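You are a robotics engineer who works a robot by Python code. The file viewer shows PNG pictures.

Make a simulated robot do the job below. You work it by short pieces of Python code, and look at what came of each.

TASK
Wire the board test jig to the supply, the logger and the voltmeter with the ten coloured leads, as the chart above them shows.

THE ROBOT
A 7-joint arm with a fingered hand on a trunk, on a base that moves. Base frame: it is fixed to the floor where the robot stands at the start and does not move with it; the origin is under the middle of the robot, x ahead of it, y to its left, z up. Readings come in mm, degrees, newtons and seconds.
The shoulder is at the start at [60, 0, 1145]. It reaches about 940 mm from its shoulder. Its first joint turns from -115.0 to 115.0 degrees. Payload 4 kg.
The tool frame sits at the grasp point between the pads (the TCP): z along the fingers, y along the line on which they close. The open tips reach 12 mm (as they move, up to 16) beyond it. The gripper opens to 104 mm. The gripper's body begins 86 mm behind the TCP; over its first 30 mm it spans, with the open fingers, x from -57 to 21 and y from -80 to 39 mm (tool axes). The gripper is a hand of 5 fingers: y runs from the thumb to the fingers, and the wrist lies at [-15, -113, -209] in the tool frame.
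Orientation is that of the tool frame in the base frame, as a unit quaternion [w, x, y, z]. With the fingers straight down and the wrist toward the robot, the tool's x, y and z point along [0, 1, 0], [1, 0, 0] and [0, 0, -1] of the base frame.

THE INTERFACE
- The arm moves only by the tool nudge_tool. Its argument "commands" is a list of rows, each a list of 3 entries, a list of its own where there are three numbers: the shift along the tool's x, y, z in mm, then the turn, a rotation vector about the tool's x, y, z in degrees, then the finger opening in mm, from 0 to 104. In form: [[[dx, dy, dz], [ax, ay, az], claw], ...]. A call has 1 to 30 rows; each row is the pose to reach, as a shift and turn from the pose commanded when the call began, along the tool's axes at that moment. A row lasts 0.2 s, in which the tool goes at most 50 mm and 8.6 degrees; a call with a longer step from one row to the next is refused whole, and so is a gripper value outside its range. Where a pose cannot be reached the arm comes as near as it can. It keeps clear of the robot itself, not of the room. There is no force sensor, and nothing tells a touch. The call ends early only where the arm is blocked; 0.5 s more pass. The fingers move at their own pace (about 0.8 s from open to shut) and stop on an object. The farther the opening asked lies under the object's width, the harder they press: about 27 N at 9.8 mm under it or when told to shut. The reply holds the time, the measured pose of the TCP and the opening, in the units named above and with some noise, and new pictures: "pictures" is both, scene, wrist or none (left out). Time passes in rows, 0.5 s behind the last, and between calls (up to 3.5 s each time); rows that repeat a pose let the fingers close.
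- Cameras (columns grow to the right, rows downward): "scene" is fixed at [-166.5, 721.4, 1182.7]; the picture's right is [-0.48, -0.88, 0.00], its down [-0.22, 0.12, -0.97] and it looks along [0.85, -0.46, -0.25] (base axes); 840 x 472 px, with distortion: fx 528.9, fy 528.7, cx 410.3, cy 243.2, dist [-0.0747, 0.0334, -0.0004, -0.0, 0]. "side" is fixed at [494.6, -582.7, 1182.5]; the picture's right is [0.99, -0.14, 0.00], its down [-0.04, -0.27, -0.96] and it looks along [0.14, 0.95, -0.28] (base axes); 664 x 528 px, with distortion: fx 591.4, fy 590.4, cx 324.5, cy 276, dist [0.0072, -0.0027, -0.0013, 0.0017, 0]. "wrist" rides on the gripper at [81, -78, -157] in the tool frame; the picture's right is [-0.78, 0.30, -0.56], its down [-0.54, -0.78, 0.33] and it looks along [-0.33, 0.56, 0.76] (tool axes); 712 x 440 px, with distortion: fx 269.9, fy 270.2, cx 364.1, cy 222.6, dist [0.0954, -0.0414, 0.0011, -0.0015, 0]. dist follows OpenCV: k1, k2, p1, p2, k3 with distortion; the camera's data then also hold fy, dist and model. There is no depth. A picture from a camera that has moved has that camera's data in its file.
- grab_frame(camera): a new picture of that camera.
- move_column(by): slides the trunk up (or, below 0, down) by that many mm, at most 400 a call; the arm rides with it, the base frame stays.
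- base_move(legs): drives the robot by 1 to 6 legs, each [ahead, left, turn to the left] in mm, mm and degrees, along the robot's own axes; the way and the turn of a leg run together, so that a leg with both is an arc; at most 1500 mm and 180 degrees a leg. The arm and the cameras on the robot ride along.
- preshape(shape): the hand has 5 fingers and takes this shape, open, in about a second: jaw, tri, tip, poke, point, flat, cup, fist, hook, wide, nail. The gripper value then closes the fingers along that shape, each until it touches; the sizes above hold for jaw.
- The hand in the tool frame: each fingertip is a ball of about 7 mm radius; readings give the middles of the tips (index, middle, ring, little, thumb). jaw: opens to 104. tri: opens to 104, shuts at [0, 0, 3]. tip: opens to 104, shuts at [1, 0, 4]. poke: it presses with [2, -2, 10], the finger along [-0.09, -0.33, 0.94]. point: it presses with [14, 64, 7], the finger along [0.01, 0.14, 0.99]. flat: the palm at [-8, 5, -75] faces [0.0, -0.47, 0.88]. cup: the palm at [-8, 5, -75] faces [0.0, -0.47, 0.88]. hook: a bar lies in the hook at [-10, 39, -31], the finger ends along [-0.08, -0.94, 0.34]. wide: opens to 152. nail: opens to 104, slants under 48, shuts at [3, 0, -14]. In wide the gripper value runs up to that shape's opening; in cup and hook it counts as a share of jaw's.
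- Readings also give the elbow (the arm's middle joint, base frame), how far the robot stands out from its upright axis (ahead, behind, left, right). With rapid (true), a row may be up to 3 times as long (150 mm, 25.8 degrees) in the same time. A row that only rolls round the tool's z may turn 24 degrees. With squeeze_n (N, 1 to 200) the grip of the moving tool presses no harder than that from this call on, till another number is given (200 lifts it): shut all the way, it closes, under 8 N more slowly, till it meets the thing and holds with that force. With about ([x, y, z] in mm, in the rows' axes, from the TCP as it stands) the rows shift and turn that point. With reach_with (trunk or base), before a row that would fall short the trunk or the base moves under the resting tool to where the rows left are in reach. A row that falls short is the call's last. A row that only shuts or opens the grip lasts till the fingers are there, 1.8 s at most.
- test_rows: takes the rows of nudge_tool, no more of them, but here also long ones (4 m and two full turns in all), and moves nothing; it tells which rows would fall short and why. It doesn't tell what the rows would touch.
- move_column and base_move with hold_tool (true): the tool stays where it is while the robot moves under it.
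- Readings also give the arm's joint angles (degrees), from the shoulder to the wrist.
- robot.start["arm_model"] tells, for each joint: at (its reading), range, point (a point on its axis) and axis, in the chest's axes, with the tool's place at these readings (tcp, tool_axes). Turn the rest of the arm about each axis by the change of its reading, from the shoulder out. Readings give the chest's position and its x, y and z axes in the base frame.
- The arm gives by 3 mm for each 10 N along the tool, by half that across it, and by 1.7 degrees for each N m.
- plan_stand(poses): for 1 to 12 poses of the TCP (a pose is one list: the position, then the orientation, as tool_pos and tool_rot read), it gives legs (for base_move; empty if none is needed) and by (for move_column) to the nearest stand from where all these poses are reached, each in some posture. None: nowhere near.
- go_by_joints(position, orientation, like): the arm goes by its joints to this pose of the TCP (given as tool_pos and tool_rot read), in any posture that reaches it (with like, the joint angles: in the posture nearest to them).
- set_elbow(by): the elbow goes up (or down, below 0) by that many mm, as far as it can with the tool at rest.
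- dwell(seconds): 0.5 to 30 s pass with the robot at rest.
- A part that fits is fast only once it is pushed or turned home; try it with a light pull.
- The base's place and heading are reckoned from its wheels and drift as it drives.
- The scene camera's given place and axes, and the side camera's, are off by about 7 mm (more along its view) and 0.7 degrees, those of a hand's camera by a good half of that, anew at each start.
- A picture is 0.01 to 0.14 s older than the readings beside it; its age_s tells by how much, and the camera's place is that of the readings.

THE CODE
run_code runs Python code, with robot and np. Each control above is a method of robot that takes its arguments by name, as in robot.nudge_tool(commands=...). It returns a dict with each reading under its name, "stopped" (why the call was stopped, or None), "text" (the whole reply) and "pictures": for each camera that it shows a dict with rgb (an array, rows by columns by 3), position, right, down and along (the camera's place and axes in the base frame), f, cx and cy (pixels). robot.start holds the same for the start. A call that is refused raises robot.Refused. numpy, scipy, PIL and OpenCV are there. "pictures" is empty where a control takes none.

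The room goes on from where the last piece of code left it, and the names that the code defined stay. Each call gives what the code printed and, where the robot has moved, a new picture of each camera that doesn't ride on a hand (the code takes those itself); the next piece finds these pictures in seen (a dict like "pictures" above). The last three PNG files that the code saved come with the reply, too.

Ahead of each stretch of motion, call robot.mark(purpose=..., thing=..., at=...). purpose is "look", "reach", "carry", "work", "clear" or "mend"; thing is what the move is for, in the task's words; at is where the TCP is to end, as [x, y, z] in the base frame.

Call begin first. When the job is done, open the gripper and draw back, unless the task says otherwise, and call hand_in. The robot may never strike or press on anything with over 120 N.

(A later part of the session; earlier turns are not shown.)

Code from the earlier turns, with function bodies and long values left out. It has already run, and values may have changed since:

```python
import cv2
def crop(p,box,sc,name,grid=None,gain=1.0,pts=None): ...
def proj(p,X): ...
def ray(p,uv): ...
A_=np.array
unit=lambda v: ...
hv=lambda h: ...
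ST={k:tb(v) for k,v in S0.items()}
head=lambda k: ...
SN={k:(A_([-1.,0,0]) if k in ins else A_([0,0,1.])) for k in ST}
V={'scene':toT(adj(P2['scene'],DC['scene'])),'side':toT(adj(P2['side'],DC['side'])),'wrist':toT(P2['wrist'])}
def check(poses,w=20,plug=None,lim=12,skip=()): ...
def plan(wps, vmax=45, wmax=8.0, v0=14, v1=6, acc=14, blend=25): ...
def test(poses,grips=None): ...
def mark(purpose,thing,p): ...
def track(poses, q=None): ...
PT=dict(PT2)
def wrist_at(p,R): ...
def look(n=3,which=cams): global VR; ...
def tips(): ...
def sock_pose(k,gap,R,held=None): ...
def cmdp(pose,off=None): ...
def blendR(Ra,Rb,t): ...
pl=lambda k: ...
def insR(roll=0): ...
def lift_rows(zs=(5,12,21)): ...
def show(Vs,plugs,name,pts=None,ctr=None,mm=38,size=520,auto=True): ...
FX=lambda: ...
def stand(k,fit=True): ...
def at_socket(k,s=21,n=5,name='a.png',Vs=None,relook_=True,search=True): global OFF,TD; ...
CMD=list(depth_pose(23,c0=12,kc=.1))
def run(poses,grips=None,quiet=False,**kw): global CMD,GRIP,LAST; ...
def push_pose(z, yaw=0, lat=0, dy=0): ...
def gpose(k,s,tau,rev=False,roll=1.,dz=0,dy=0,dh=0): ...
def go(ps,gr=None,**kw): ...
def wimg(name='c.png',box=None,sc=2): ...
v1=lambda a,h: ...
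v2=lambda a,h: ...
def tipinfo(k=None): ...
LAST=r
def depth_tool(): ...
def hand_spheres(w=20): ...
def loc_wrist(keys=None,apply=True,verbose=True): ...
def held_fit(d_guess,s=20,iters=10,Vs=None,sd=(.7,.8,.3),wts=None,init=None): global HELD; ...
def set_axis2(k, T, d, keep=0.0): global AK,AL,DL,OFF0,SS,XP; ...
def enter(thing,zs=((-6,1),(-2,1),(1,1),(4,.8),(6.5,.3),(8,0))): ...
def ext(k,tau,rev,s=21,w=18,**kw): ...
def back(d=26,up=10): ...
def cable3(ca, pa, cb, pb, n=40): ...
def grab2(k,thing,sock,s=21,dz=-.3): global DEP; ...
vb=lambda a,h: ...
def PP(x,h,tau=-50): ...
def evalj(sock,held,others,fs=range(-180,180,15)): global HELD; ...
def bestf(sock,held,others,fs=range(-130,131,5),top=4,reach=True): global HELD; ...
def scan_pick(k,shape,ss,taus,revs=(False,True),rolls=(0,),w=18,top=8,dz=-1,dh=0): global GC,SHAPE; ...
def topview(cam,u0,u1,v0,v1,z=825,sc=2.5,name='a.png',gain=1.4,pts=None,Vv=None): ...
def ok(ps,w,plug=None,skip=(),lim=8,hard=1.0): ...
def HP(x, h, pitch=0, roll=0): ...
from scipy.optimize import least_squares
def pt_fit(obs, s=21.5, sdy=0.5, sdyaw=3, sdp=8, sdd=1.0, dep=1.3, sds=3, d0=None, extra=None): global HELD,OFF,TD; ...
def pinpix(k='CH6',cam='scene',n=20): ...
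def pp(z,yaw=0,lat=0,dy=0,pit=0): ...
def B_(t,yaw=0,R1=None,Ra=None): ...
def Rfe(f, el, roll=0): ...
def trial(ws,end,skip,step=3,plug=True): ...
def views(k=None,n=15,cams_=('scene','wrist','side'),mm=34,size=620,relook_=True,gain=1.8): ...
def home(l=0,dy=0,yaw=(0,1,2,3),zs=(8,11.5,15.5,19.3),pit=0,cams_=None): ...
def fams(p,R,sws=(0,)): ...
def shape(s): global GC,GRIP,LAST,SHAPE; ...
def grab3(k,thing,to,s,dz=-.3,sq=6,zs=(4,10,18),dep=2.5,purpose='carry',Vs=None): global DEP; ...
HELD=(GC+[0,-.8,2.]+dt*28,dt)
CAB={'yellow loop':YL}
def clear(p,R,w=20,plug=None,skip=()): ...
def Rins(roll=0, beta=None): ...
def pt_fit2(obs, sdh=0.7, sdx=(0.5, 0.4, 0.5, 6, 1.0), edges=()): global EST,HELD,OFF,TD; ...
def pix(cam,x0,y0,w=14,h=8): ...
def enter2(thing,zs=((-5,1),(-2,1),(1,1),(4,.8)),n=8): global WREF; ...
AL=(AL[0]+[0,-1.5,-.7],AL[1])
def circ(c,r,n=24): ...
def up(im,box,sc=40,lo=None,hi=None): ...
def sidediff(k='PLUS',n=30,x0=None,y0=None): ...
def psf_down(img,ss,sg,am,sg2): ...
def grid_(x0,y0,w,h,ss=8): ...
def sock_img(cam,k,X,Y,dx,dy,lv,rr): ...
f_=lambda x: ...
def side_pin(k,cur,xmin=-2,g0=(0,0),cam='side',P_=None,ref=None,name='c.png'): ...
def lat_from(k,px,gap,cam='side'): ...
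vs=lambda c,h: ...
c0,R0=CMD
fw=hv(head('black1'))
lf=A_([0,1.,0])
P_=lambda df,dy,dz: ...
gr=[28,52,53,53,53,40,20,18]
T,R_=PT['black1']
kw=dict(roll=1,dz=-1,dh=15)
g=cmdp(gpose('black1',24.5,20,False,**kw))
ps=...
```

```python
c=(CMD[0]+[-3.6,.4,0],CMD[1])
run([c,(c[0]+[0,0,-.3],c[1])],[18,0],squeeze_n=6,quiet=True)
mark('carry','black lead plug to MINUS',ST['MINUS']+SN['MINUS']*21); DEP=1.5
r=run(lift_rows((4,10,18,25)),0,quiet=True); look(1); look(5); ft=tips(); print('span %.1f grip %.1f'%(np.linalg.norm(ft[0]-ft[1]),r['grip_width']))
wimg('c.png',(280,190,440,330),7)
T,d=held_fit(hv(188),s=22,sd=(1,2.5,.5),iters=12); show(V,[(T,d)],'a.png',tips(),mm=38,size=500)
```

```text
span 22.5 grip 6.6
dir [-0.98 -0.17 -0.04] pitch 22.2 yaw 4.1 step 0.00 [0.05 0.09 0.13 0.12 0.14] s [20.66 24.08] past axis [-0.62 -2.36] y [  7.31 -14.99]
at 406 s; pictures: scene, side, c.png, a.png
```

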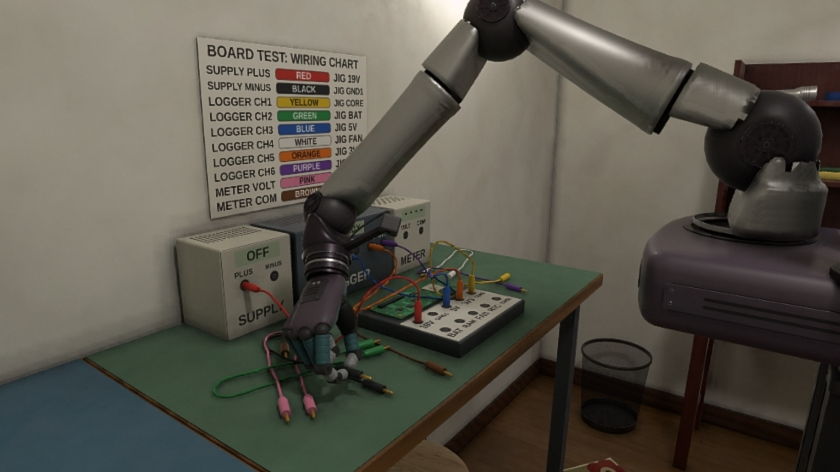

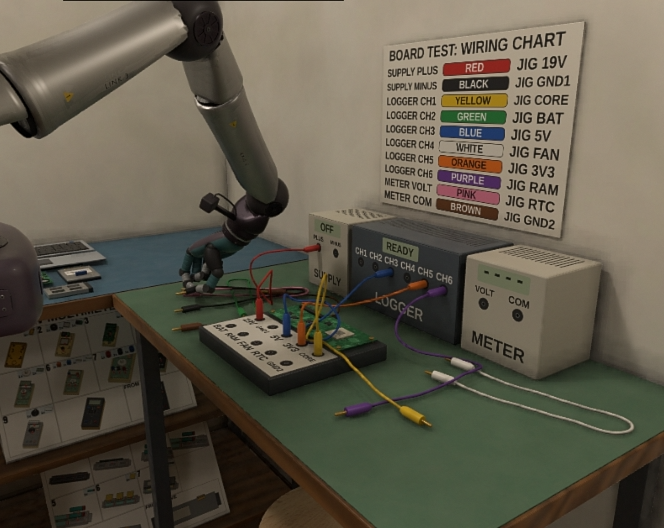

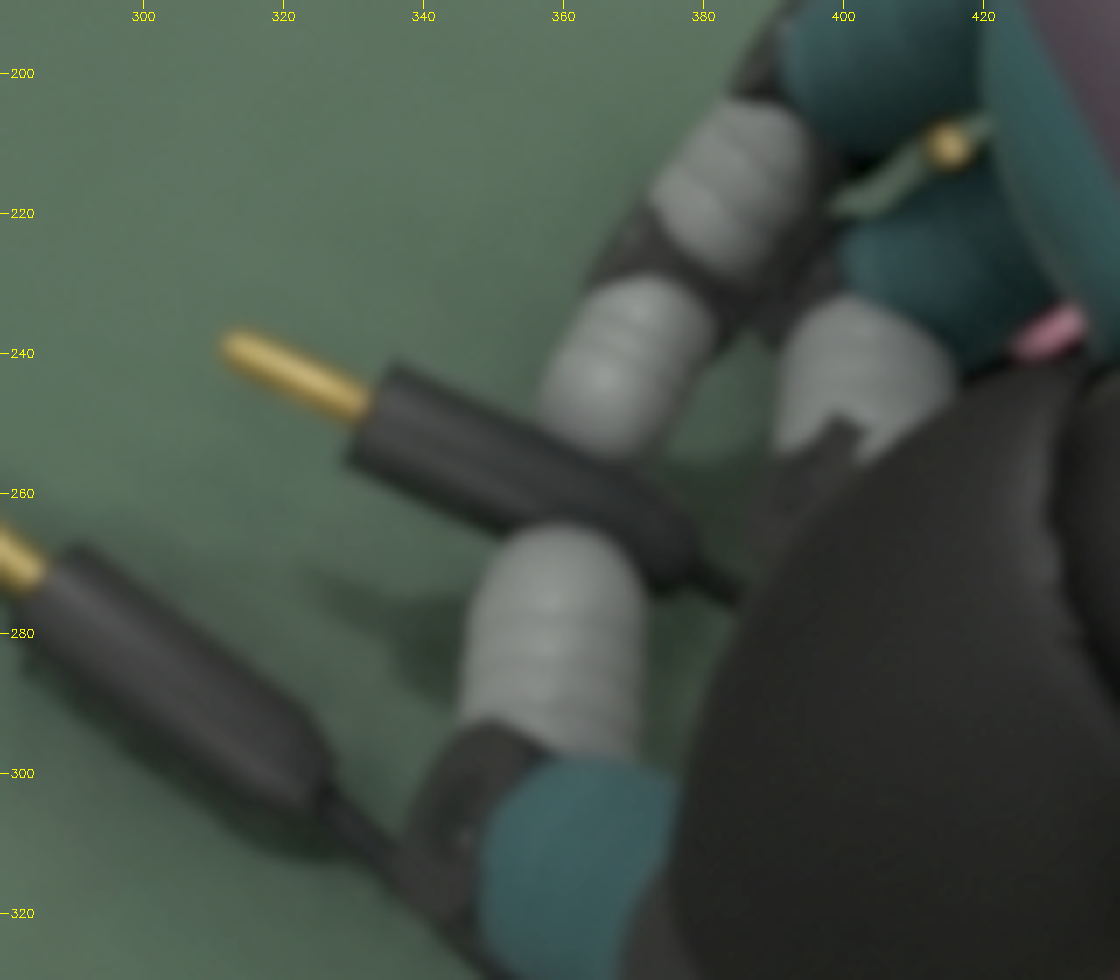

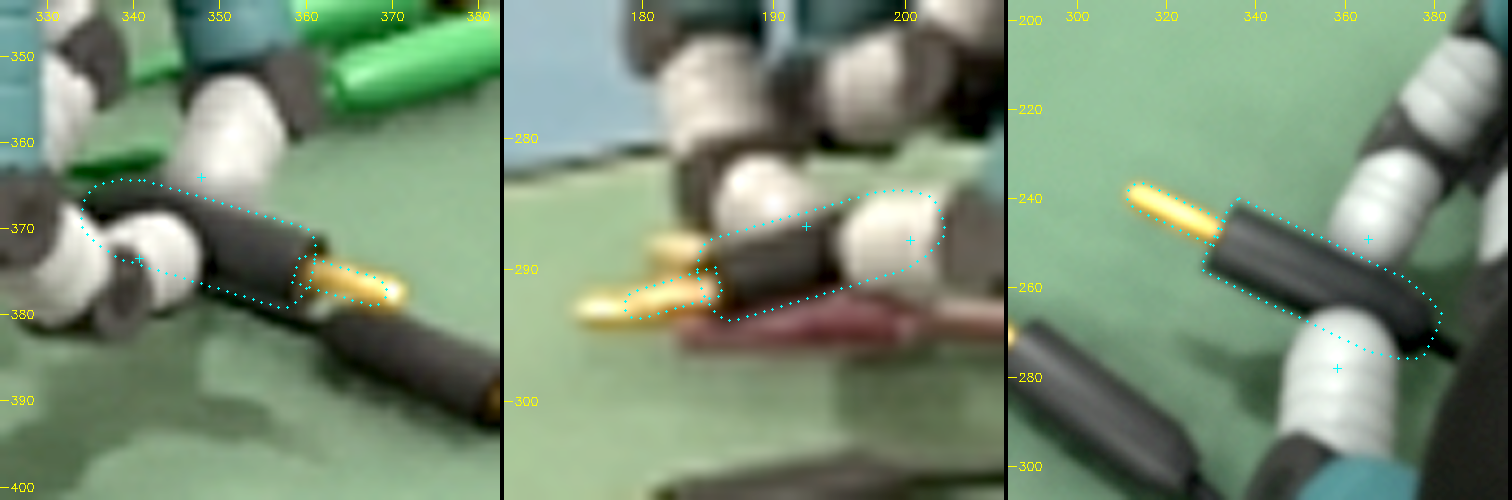

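```python
crop(V['side'],(230,235,350,325),10,'a.png',grid=10,gain=1.7)
crop(V['scene'],(235,260,435,370),7,'b.png',grid=10,gain=1.7)
```

```text
at 406 s; pictures: a.png, b.png
```

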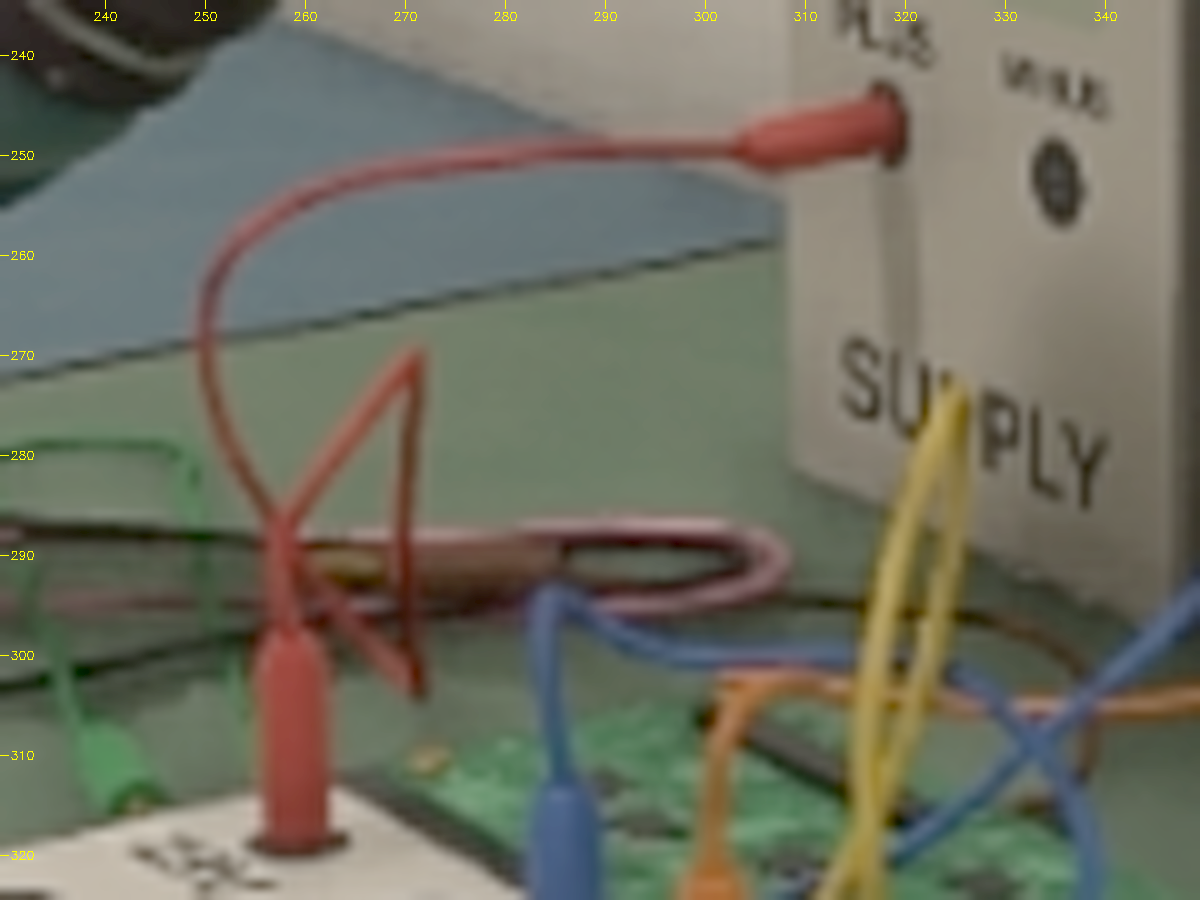

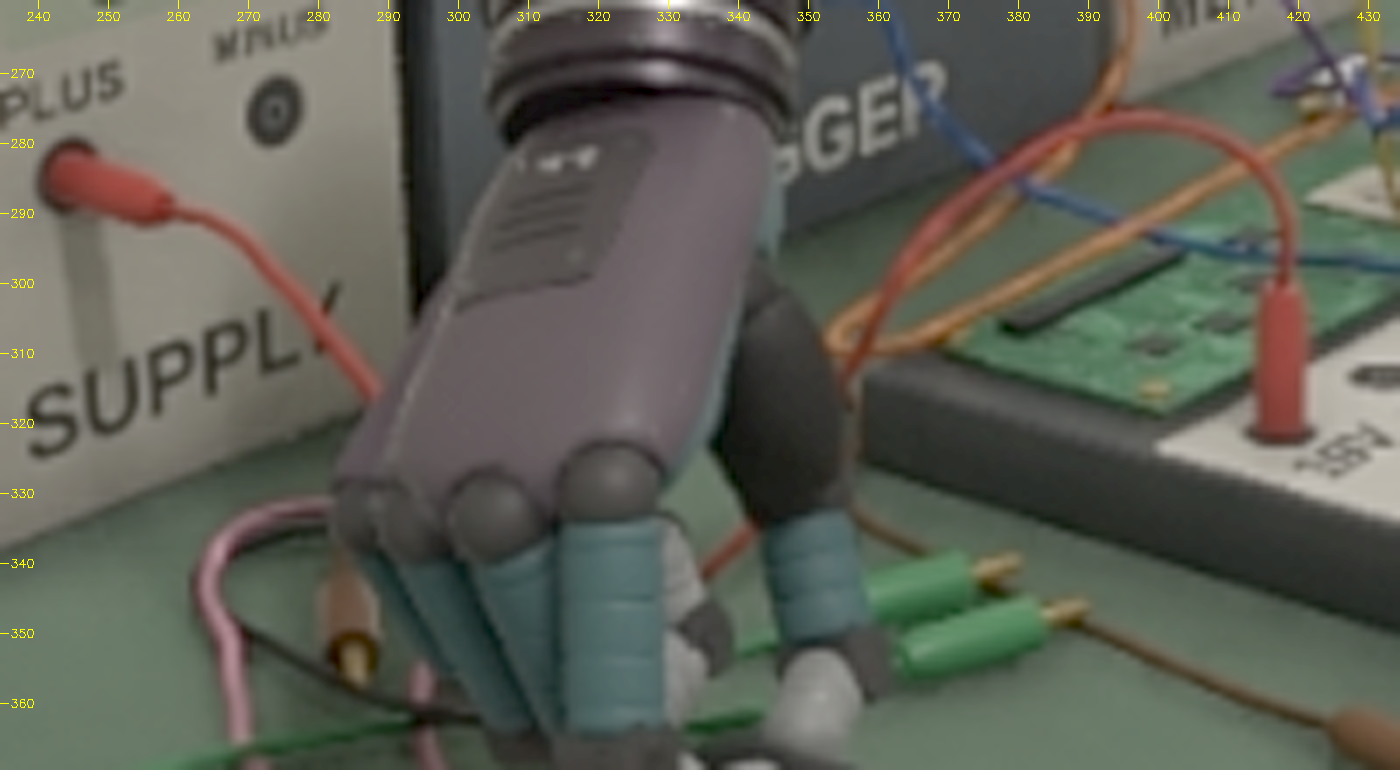

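```python
r1=cable3('scene',[(262,290),(275,299),(287,314),(299,335),(307,347),(320,349)],'side',[(303,249.5),(280,250),(262,253),(252,260),(250,268),(253,279),(260,292),(270,303)])
r2=cable3('scene',[(338,340),(352,318),(365,295),(380,282),(398,277),(415,285)],'side',[(270,303),(270,285),(271,270),(263,280),(258,290)])
print(r1,r2)
```

```text
[[792.9 227.4 905.1   0. ]
 [744.  243.3 906.2   0. ]
 [706.7 254.3 895.5   0. ]
 [694.1 245.5 863.9   0.2]
 [698.8 227.1 837.    0. ]
 [703.  197.1 821.1   0.1]] [[690.3 170.6 829.8   0.1]
 [667.1 163.  869.3   0.1]
 [670.1 128.7 895.5   0. ]
 [658.4 106.1 913.    0.1]
 [641.7  81.7 918.1   0.1]
 [627.3  55.4 900.6   0.1]]
at 406 s; pictures: none, as the robot has not moved
```

```python
CAB['red']=np.vstack([r1[:,:3],r2[:,:3],[[612.5,69,885]]])
OFF=A_([0,0,0.])
Rin=insR(38); end=sock_pose('MINUS',13,Rin)
ws=[HP((530,283,890),186,0),HP((500,290,985),160,5),HP((520,285,1095),115,5),HP((610,235,1110),65,5,15),HP((725,178,1010),18,0,30),(sock_pose('MINUS',28,Rin)[0]+[0,0,22],Rin)]
for w_ in ws: print(w_[1][:,2])
ps=trial(ws,end,('black1',),step=2)
```

```text
[-0.37 -0.07 -0.93]
[-0.44  0.13 -0.89]
[-0.22  0.4  -0.89]
[ 0.38  0.32 -0.87]
[ 0.49 -0.3  -0.82]
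[ 0.38  0.59 -0.71]
37 {('instr', 'pin'): (12.5, 36)} would fall short: row 30 (row 30: joint 6 at its end (1 is at the shoulder); short by 5.0 mm and 144.0 degrees; another posture of the arm reaches the last pose; with reach_with the robot looks for a place from which the rows are in reach)
fingertips at the last pose, as now bent (base frame): [[607
[[ -8.  64.  20.  79.  27.  56. -96.]
 [ -8.  57.  21.  89.  30.  52. -93.]
 [ -4.  47.  25. 101.  39.  45. -85.]
 [  3.  37.  31. 110.  46.  37. -77.]
 [  1.  26.  28. 116.  60.  32. -73.]
 [ -4.  15.  23. 121.  68.  27. -63.]
 [ -8.   8.  21. 124.  70.  16. -51.]
 [ 22.  10.  57. 127.  70.  -5. -43.]
 [ 12.  11.  52. 127.  72. -22. -34.]
 [  8.  18.  54. 124.  76. -44. -30.]
 [ -4.  29.  46. 117.  78. -64. -27.]
 [-13.  41.  38. 106.  81. -79. -24.]
 [-19.  52.  31.  91.  86. -89. -24.]
 [-16.  53.  31.  87.  93. -81. -21.]
 [-11.  51.  32.  87. 100. -69. -18.]
 [ -3.  52.  35.  87. 106. -58. -17.]
 [  6.  55.  42.  87. 109. -49. -17.]
 [ 11.  59.  43.  86. 112. -42. -19.]
 [ 10.  61.  42.  83. 112. -41. -19.]]
max step [28.  6. 33.  8.  8. 13. 11.]
at 406 s; pictures: scene, side
```

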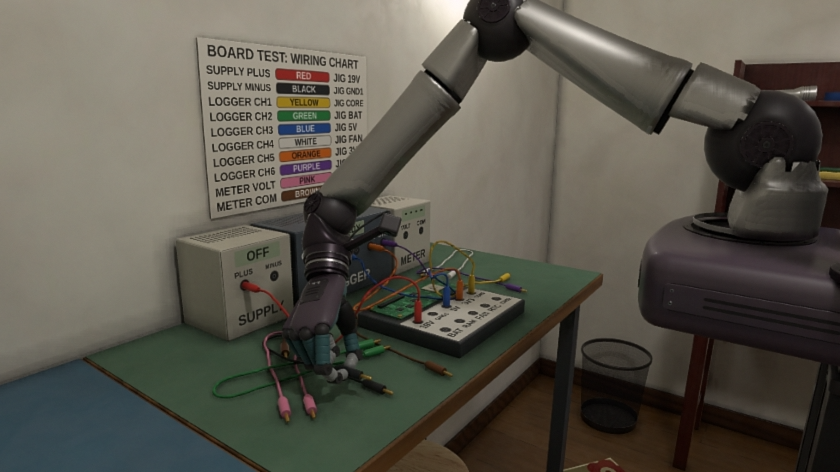

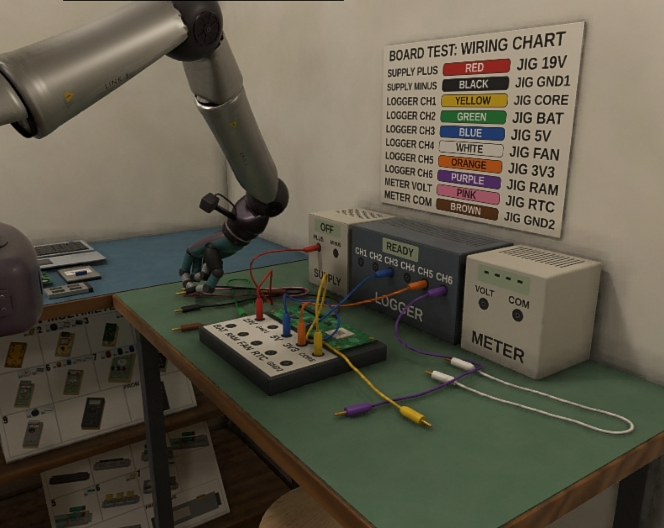

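```python
ws=[HP((530,283,890),186,0),HP((500,290,985),160,5,-5),HP((520,285,1095),115,5,-12),HP((610,235,1110),65,5,-25),HP((725,178,1010),18,0,-35),(sock_pose('MINUS',28,Rin)[0]+[0,0,22],Rin)]
ps=plan([CMD]+ws+[end],v0=12,v1=4,acc=10); Q=track(ps); print(len(ps)); print(Q[::2].round()); print(check(ps,10,HELD,14,('black1',)))
print([ (i,p[0].round()) for i,p in enumerate(ps) if i%3==0])
print(test(ps[:17])[:200])
```

```text
30
[[ -8.  64.  20.  79.  27.  56. -96.]
 [ -8.  57.  21.  89.  30.  52. -93.]
 [ -8.  46.  21.  99.  38.  47. -83.]
 [-11.  34.  16. 107.  48.  44. -73.]
 [-12.  25.  14. 111.  51.  40. -59.]
 [-17.  17.  10. 114.  49.  36. -40.]
 [-14.  12.  13. 114.  39.  32. -15.]
 [-12.  12.  13. 113.  30.  30.   6.]
 [-12.  13.  13. 111.  18.  30.  30.]
 [-13.  15.  11. 108.   8.  31.  53.]
 [-14.  21.   8. 105.   1.  29.  72.]
 [-14.  28.   6. 100.  -6.  29.  92.]
 [-22.  36.  -5.  94.  -0.  30. 102.]
 [-26.  47. -12.  89.   7.  26. 110.]
 [-25.  52. -11.  84.   6.  25. 114.]]
{('instr', 'pin'): (12.5, 29)}
[(0, array([574., 271., 844.])), (3, array([518., 285., 903.])), (6, array([498., 290., 982.])), (9, array([ 508.,  288., 1039.])), (12, array([ 527.,  281., 1083.])), (15, array([ 569.,  260., 1091.])), (18, array([ 613.,  238., 1091.])), (21, array([ 671.,  211., 1043.])), (24, array([730., 186., 989.])), (27, array([780., 175., 908.]))]
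every row is in reach
fingertips at the last pose, as now bent (base frame): [[427.0, 484.0, 1103.0], [439.0, 452.0, 1137.0], [442.0, 435.0, 1136.0], [445.0, 422.0, 1135.0], [409.0, 475.0, 1113.0]]
at 406 s; pictures: scene, side
```

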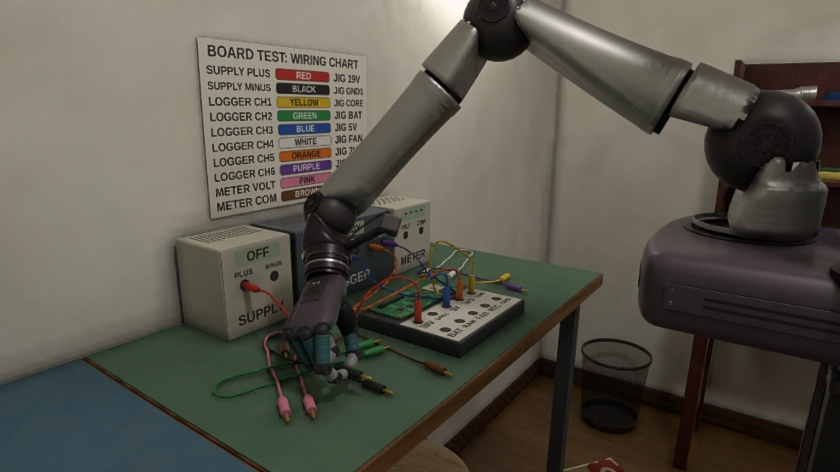

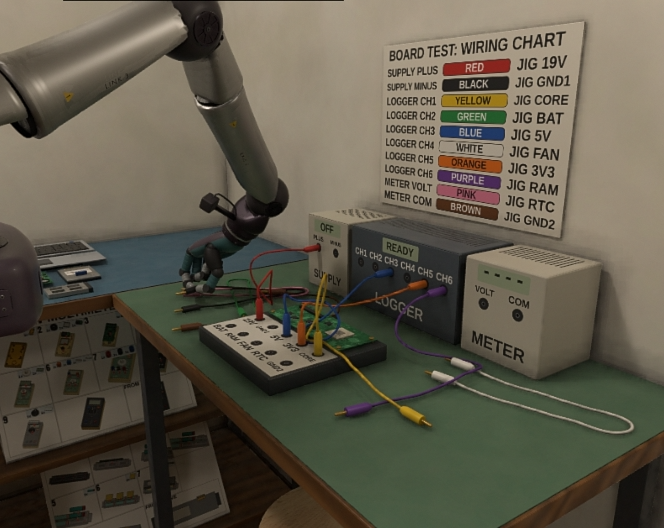

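```python
ps1=plan([CMD]+ws[:3],v0=12,v1=14,acc=10,vmax=40,wmax=7.5)
if ok(ps1,10,HELD,('black1',)): go(ps1,0)
look(3); print(np.linalg.norm(np.diff(tips(),axis=0)))
crop(V['scene'],(190,120,470,430),3.5,'a.png',grid=20,gain=1.5); crop(V['side'],(130,90,370,350),4,'b.png',grid=20,gain=1.6); wimg('c.png')
```

```text
14 {} reach ok
at [ 513.97  287.3  1080.4 ] err [-1.43  0.01 -0.73] grip 6.6 q [-16.  12.  12. 115.  43.  33. -24.]
22.50199991111902
at 410 s; pictures: scene, side, a.png, b.png, c.png
```

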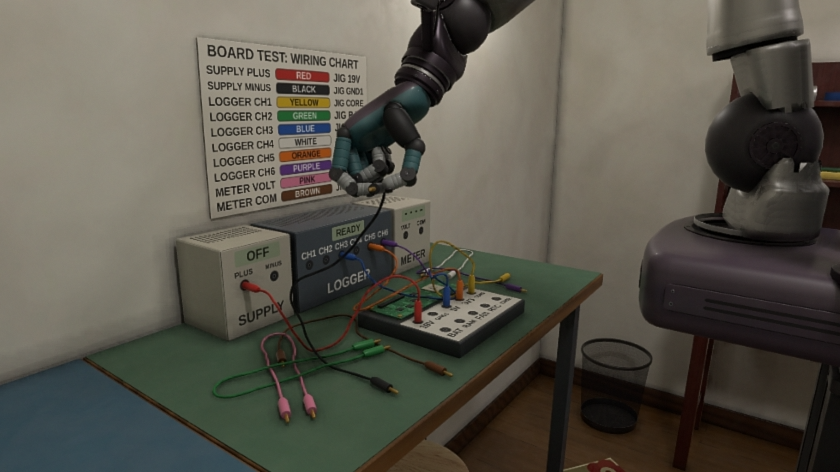

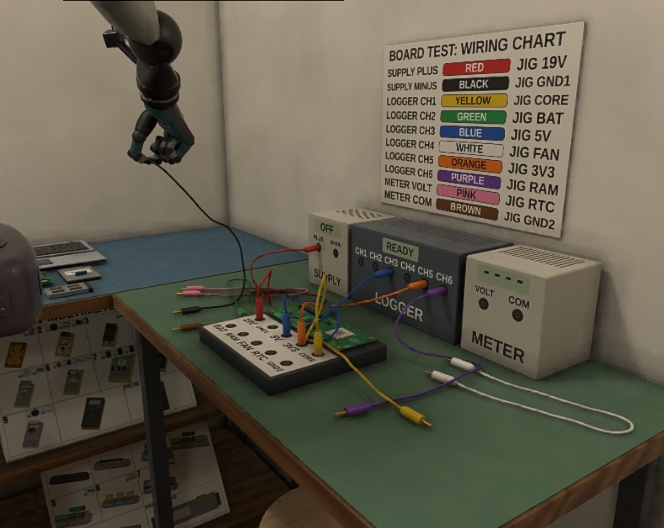

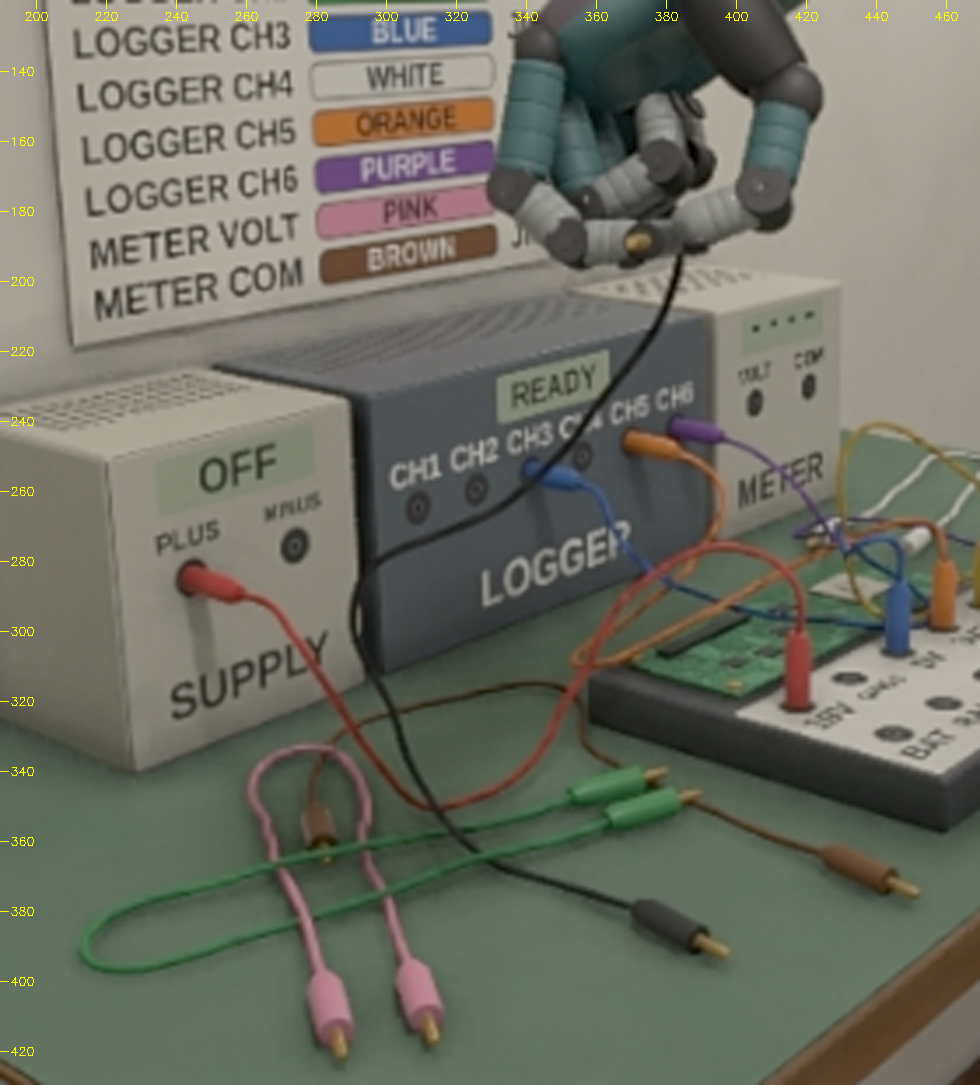

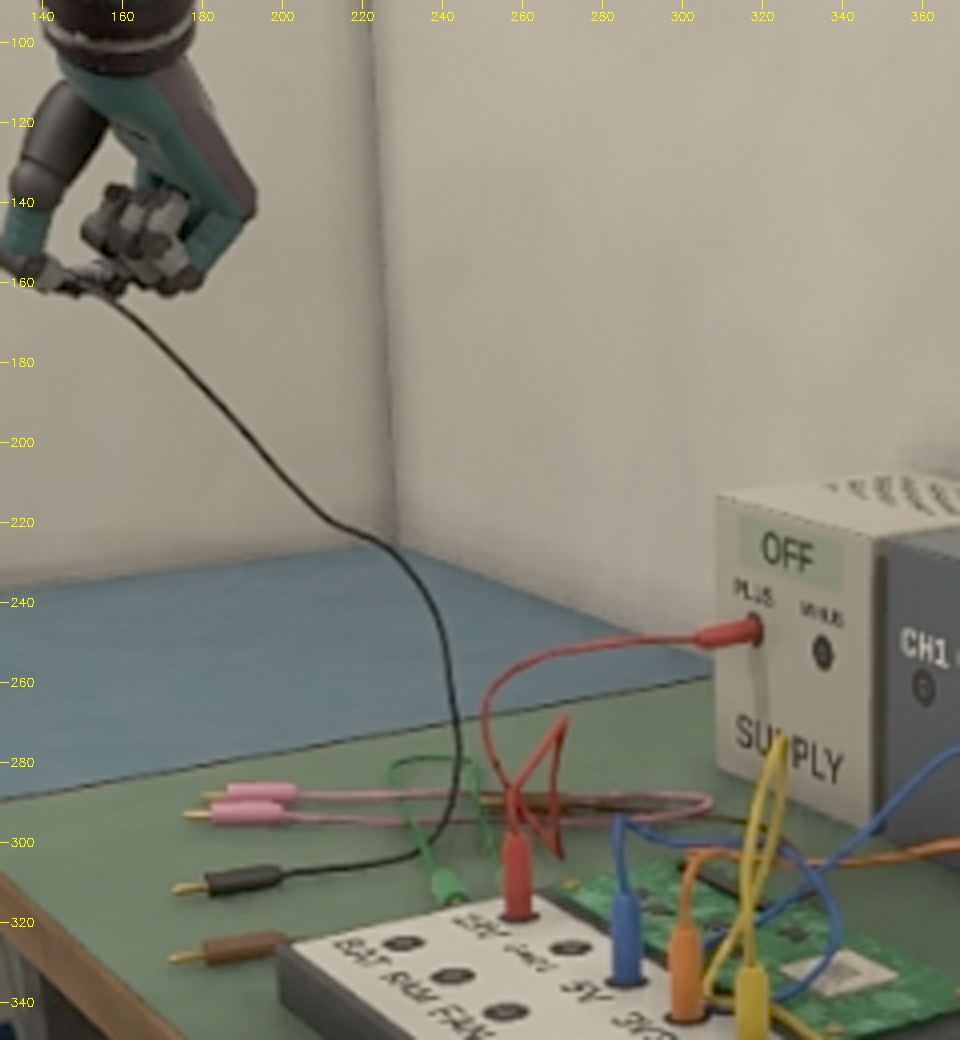

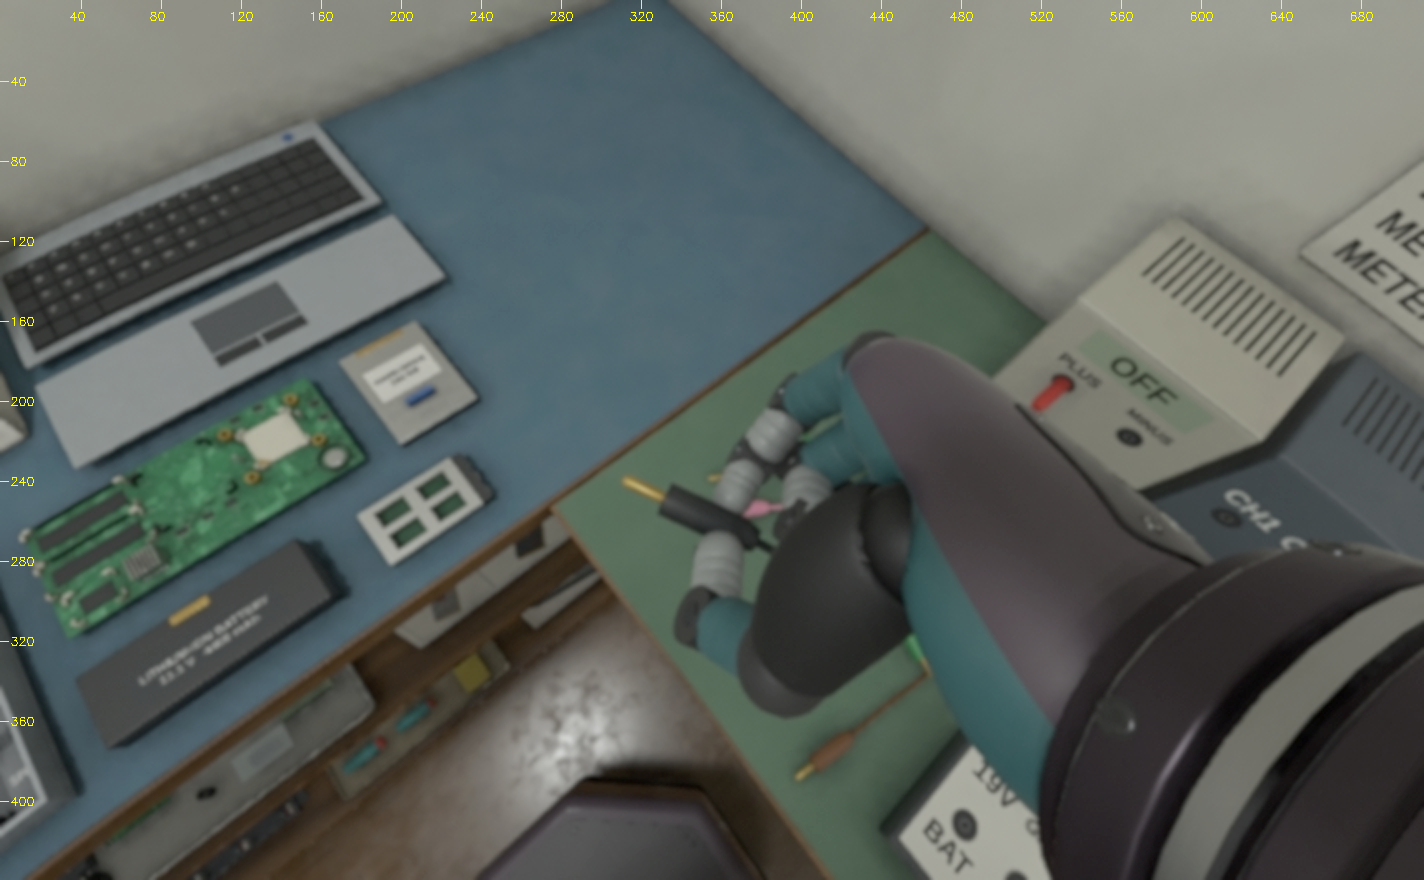

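```python
ps2=plan([CMD]+ws[3:]+[end],v0=14,v1=4,acc=10,vmax=40,wmax=7.5)
if ok(ps2,10,HELD,('black1',)): go(ps2,0)
look(1); T,d=at_socket('MINUS',s=22,n=8,search=False)
crop(V['scene'],(190,120,470,430),3.5,'b.png',grid=20,gain=1.5); wimg('c.png',(280,180,420,320),7)
```

```text
20 {} reach ok
at [791.12 173.73 892.  ] err [ 1.51 -0.82 -1.7 ] grip 6.6 q [-33.  55. -25.  84.  29.  27.  97.]
loc ['GND1'] -> [-0.81 -0.15  0.67 -0.05  0.08 -0.04] max res px 0.1
est-cmd [ 0.46 -1.11 -0.77]
dir [1.   0.02 0.02] pitch 21.9 yaw 2.5 step 0.02 [0.07 0.09 0.33 0.16 0.33] s [20.79 23.57] past axis [-0.9  -2.91] y [  8.5 -13.8]
tip-socket [-12.71  -0.08  -0.14] angle 1.7
at 415 s; pictures: scene, side, a.png, b.png, c.png
```

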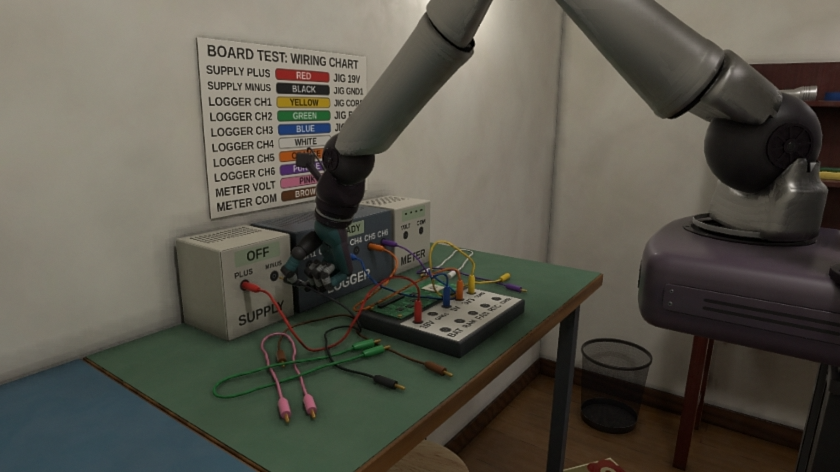

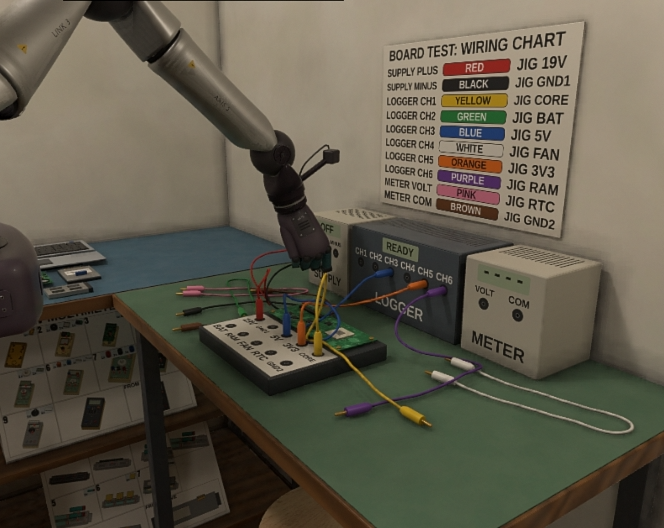

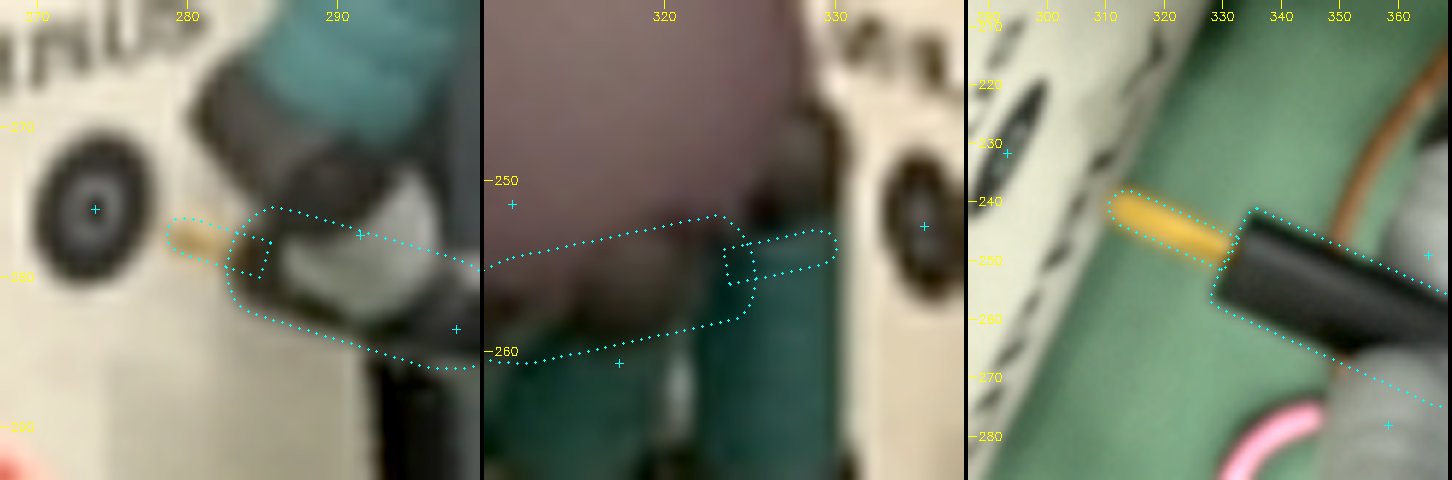

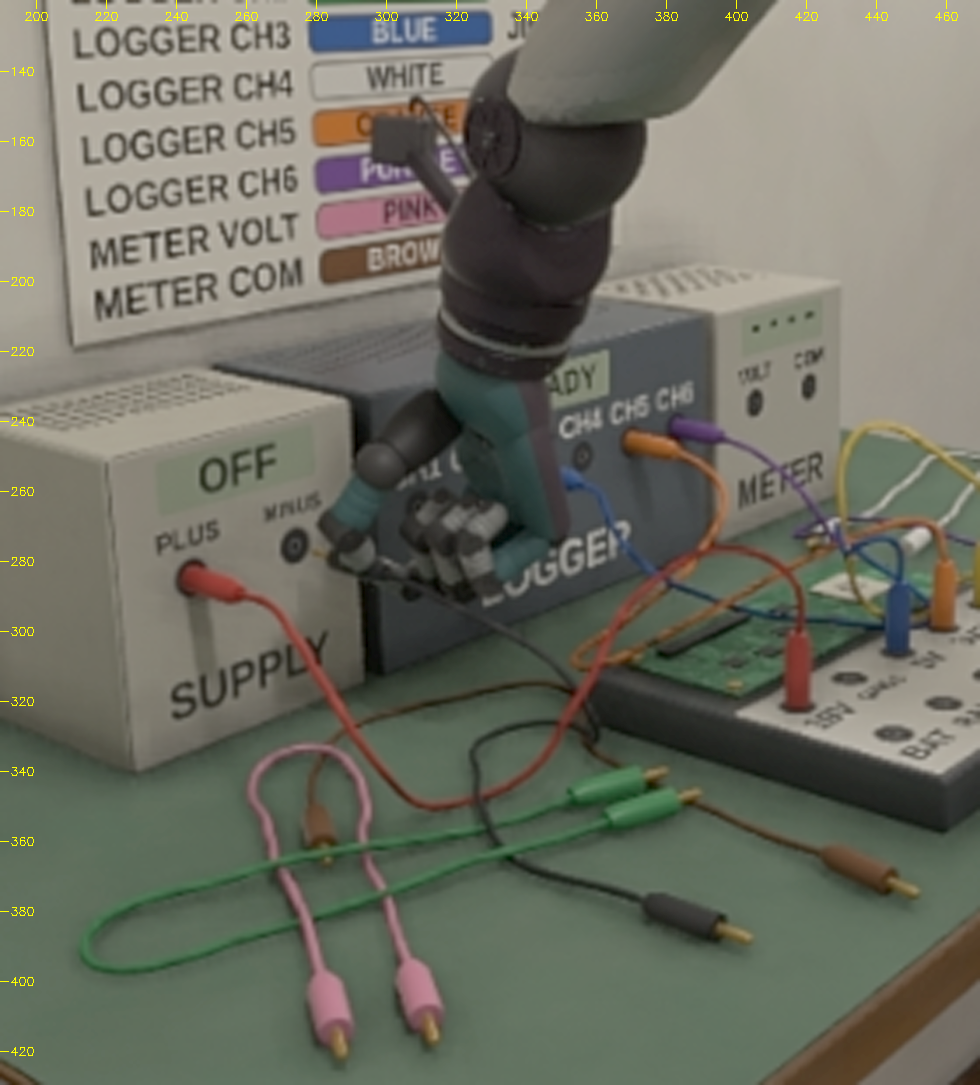

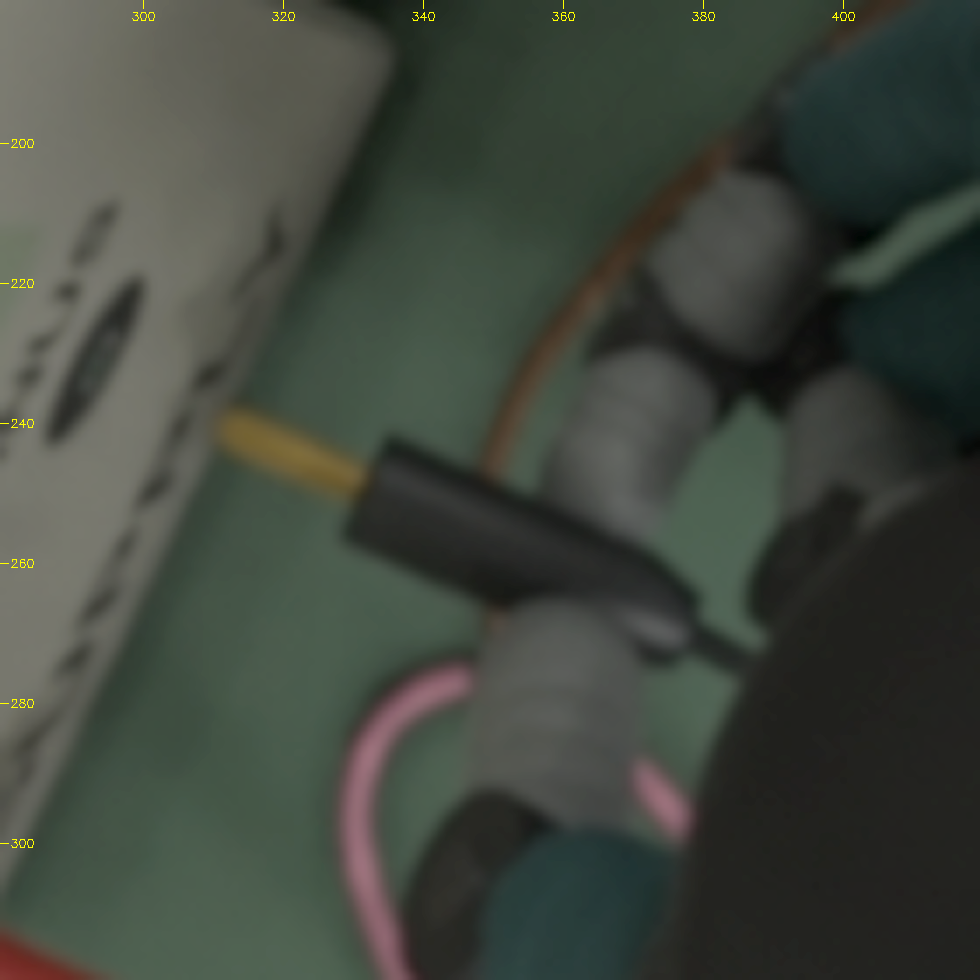

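```python
def ring_px(cam,k,name=None,mask=None):
    c=proj(V[cam],ST[k])[0]; n=SN[k]; e1=unit(np.cross(n,[0,1,0.])); e2=np.cross(n,e1)
    P=proj(V[cam],A_([ST[k]+11.5*(np.cos(t)*e1+np.sin(t)*e2) for t in np.linspace(0,6.283,24)])); x0,y0=np.floor(P.min(0)-3).astype(int); x1,y1=np.ceil(P.max(0)+3).astype(int); w,h=x1-x0,y1-y0
    ss=4; X,Y=grid_(x0,y0,w,h,ss); ob=V[cam]['rgb'][y0:y1,x0:x1].astype(float).mean(2); m=np.zeros((h,w),np.uint8); cv2.fillConvexPoly(m,np.round(P-[x0,y0]).astype(np.int32),1); m=cv2.dilate(m,np.ones((3,3),np.uint8))>0
    if mask is not None:
        xs,ys=np.meshgrid(np.arange(x0,x1),np.arange(y0,y1)); m&=mask(xs,ys)
    hi,lo=np.percentile(ob[m],85),np.percentile(ob[m],10); xs,ys=np.meshgrid(np.arange(w)/w-.5,np.arange(h)/h-.5)
    mod=lambda x:psf_down(sock_img(cam,k,X,Y,x[0],x[1],[x[2],x[3],x[4],x[3]],[9.,3.75,2.]),ss,abs(x[5]),.3,1.)*(1+x[6]*xs+x[7]*ys)
    r=least_squares(lambda x:(mod(x)-ob)[m],[0,0,hi,lo,(hi+lo)/2,.7,0,0],loss='soft_l1',f_scale=3); print(cam,k,'ring off px',r.x[:2],'rms %.1f contrast %.0f'%(np.sqrt(np.mean(r.fun**2)),r.x[2]-r.x[3]))
    return c+r.x[:2]
def snap(k,uv=None,**kw):
    # shift the hand's estimate across the wrist camera's ray so that the socket lands where it is seen
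    global EST,OFF
    uv=ring_px('wrist',k,**kw) if uv is None else A_(uv,float); o=V['wrist']['position']; r_=ray(V['wrist'],uv)[0]; v=ST[k]-o; e=v-(v@r_)*r_
    EST=(EST[0]+e,EST[1]); V['wrist']=wrist_at(*EST); OFF=EST[0]-CMD[0]; print('shift',e)
snap('MINUS'); ring_px('scene','MINUS',mask=lambda x,y:x<278)
T,d=at_socket('MINUS',s=22,relook_=False,search=False,Vs=('scene','wrist'))
pix('scene',276,274,10,8)
```

```text
wrist MINUS ring off px [-0.16 -0.55] rms 3.1 contrast 55
shift [-0.25  0.28  0.  ]
scene MINUS ring off px [-0.03  0.  ] rms 2.4 contrast 66
dir [1.   0.02 0.02] pitch 21.8 yaw 2.5 step 0.00 [0.08 0.09 0.33 0.16 0.34] s [20.78 23.56] past axis [-0.8  -2.82] y [  8.56 -13.74]
tip-socket [-12.98   0.18  -0.01] angle 1.7
    [276 277 278 279 280 281 282 283 284 285]
274 [ 2  5 10 12 13 13 11  9  7  5] [18 20 52 77 74 69 61 44 24 21]
275 [ 3  6 11 14 17 16 14 11  7  5] [19 19 50 76 75 68 64 63 42 24]
276 [ 3  6 13 19 24 24 20 15  9  6] [17 21 52 74 72 73 65 66 48 28]
277 [ 4  9 16 25 31 32 27 18 10  6] [16 30 59 59 57 66 65 55 30 20]
278 [ 5 10 17 24 30 33 29 19 11  6] [20 48 72 59 50 52 54 40 17 14]
279 [ 8 11 15 19 23 25 23 15  9  5] [39 70 79 74 70 65 54 27 14 14]
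280 [10 12 14 15 17 18 16 11  7  5] [70 80 78 74 72 69 63 32 15 14]
281 [13 14 14 14 14 14 12 10  7  5] [82 79 76 74 72 71 65 42 21 15]
at 415 s; pictures: a.png
```

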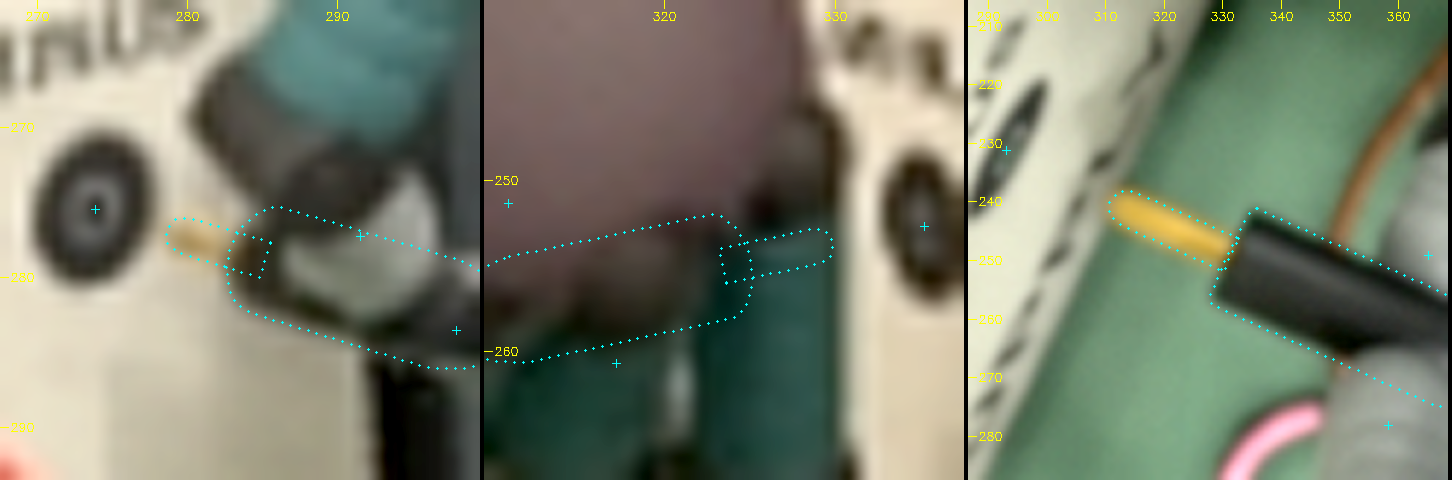

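```python
set_axis2('MINUS',T,d); mark('work','black lead plug into MINUS',push_pose(15)[0])
run([pp(-8),pp(-4.5),pp(-2.5)],0)
def mouth(k,s=22,cams_=('scene','wrist'),n=10,mask=None,uv=None):
    look(n); loc_wrist(verbose=False); snap(k,uv=uv,mask=mask); T,d=at_socket(k,s=s,relook_=False,search=False,Vs=cams_)
    nn=SN[k]; zt=AL[1][:,2]; l=unit(zt-(zt@nn)*nn); y=unit(AL[1][:,1]-(AL[1][:,1]@nn)*nn); e=T-ST[k]; print('tip: gap %.1f lat %.2f dy %.2f'%(e@nn,e@l,e@y)); return e@nn,e@l,e@y
g=mouth('MINUS',mask=lambda x,y:(x-301.5)+(y-240)*.45<9); wimg('c.png',(280,200,370,290),11)
```

```text
s 21.9 turn [ 0.    1.37 -1.04] DL [-0. -0. -0.] {}
at [800.79 173.69 895.  ] err [ 0.8  -1.3   0.47] grip 6.6 q [-33.  56. -26.  80.  29.  31.  99.]
wrist MINUS ring off px [ 0.45 -0.12] rms 4.5 contrast 45
shift [0.23 0.18 0.08]
dir [ 1.    0.   -0.02] pitch 22.8 yaw 3.1 step 0.00 [0.09 0.09 0.36 0.18 0.37] s [20.23 23.29] past axis [-0.72 -2.59] y [  8.29 -14.01]
tip-socket [-2.68 -0.15  0.13] angle 1.2
tip: gap 2.7 lat -0.19 dy 0.04
at 416 s; pictures: scene, side, a.png, c.png
```

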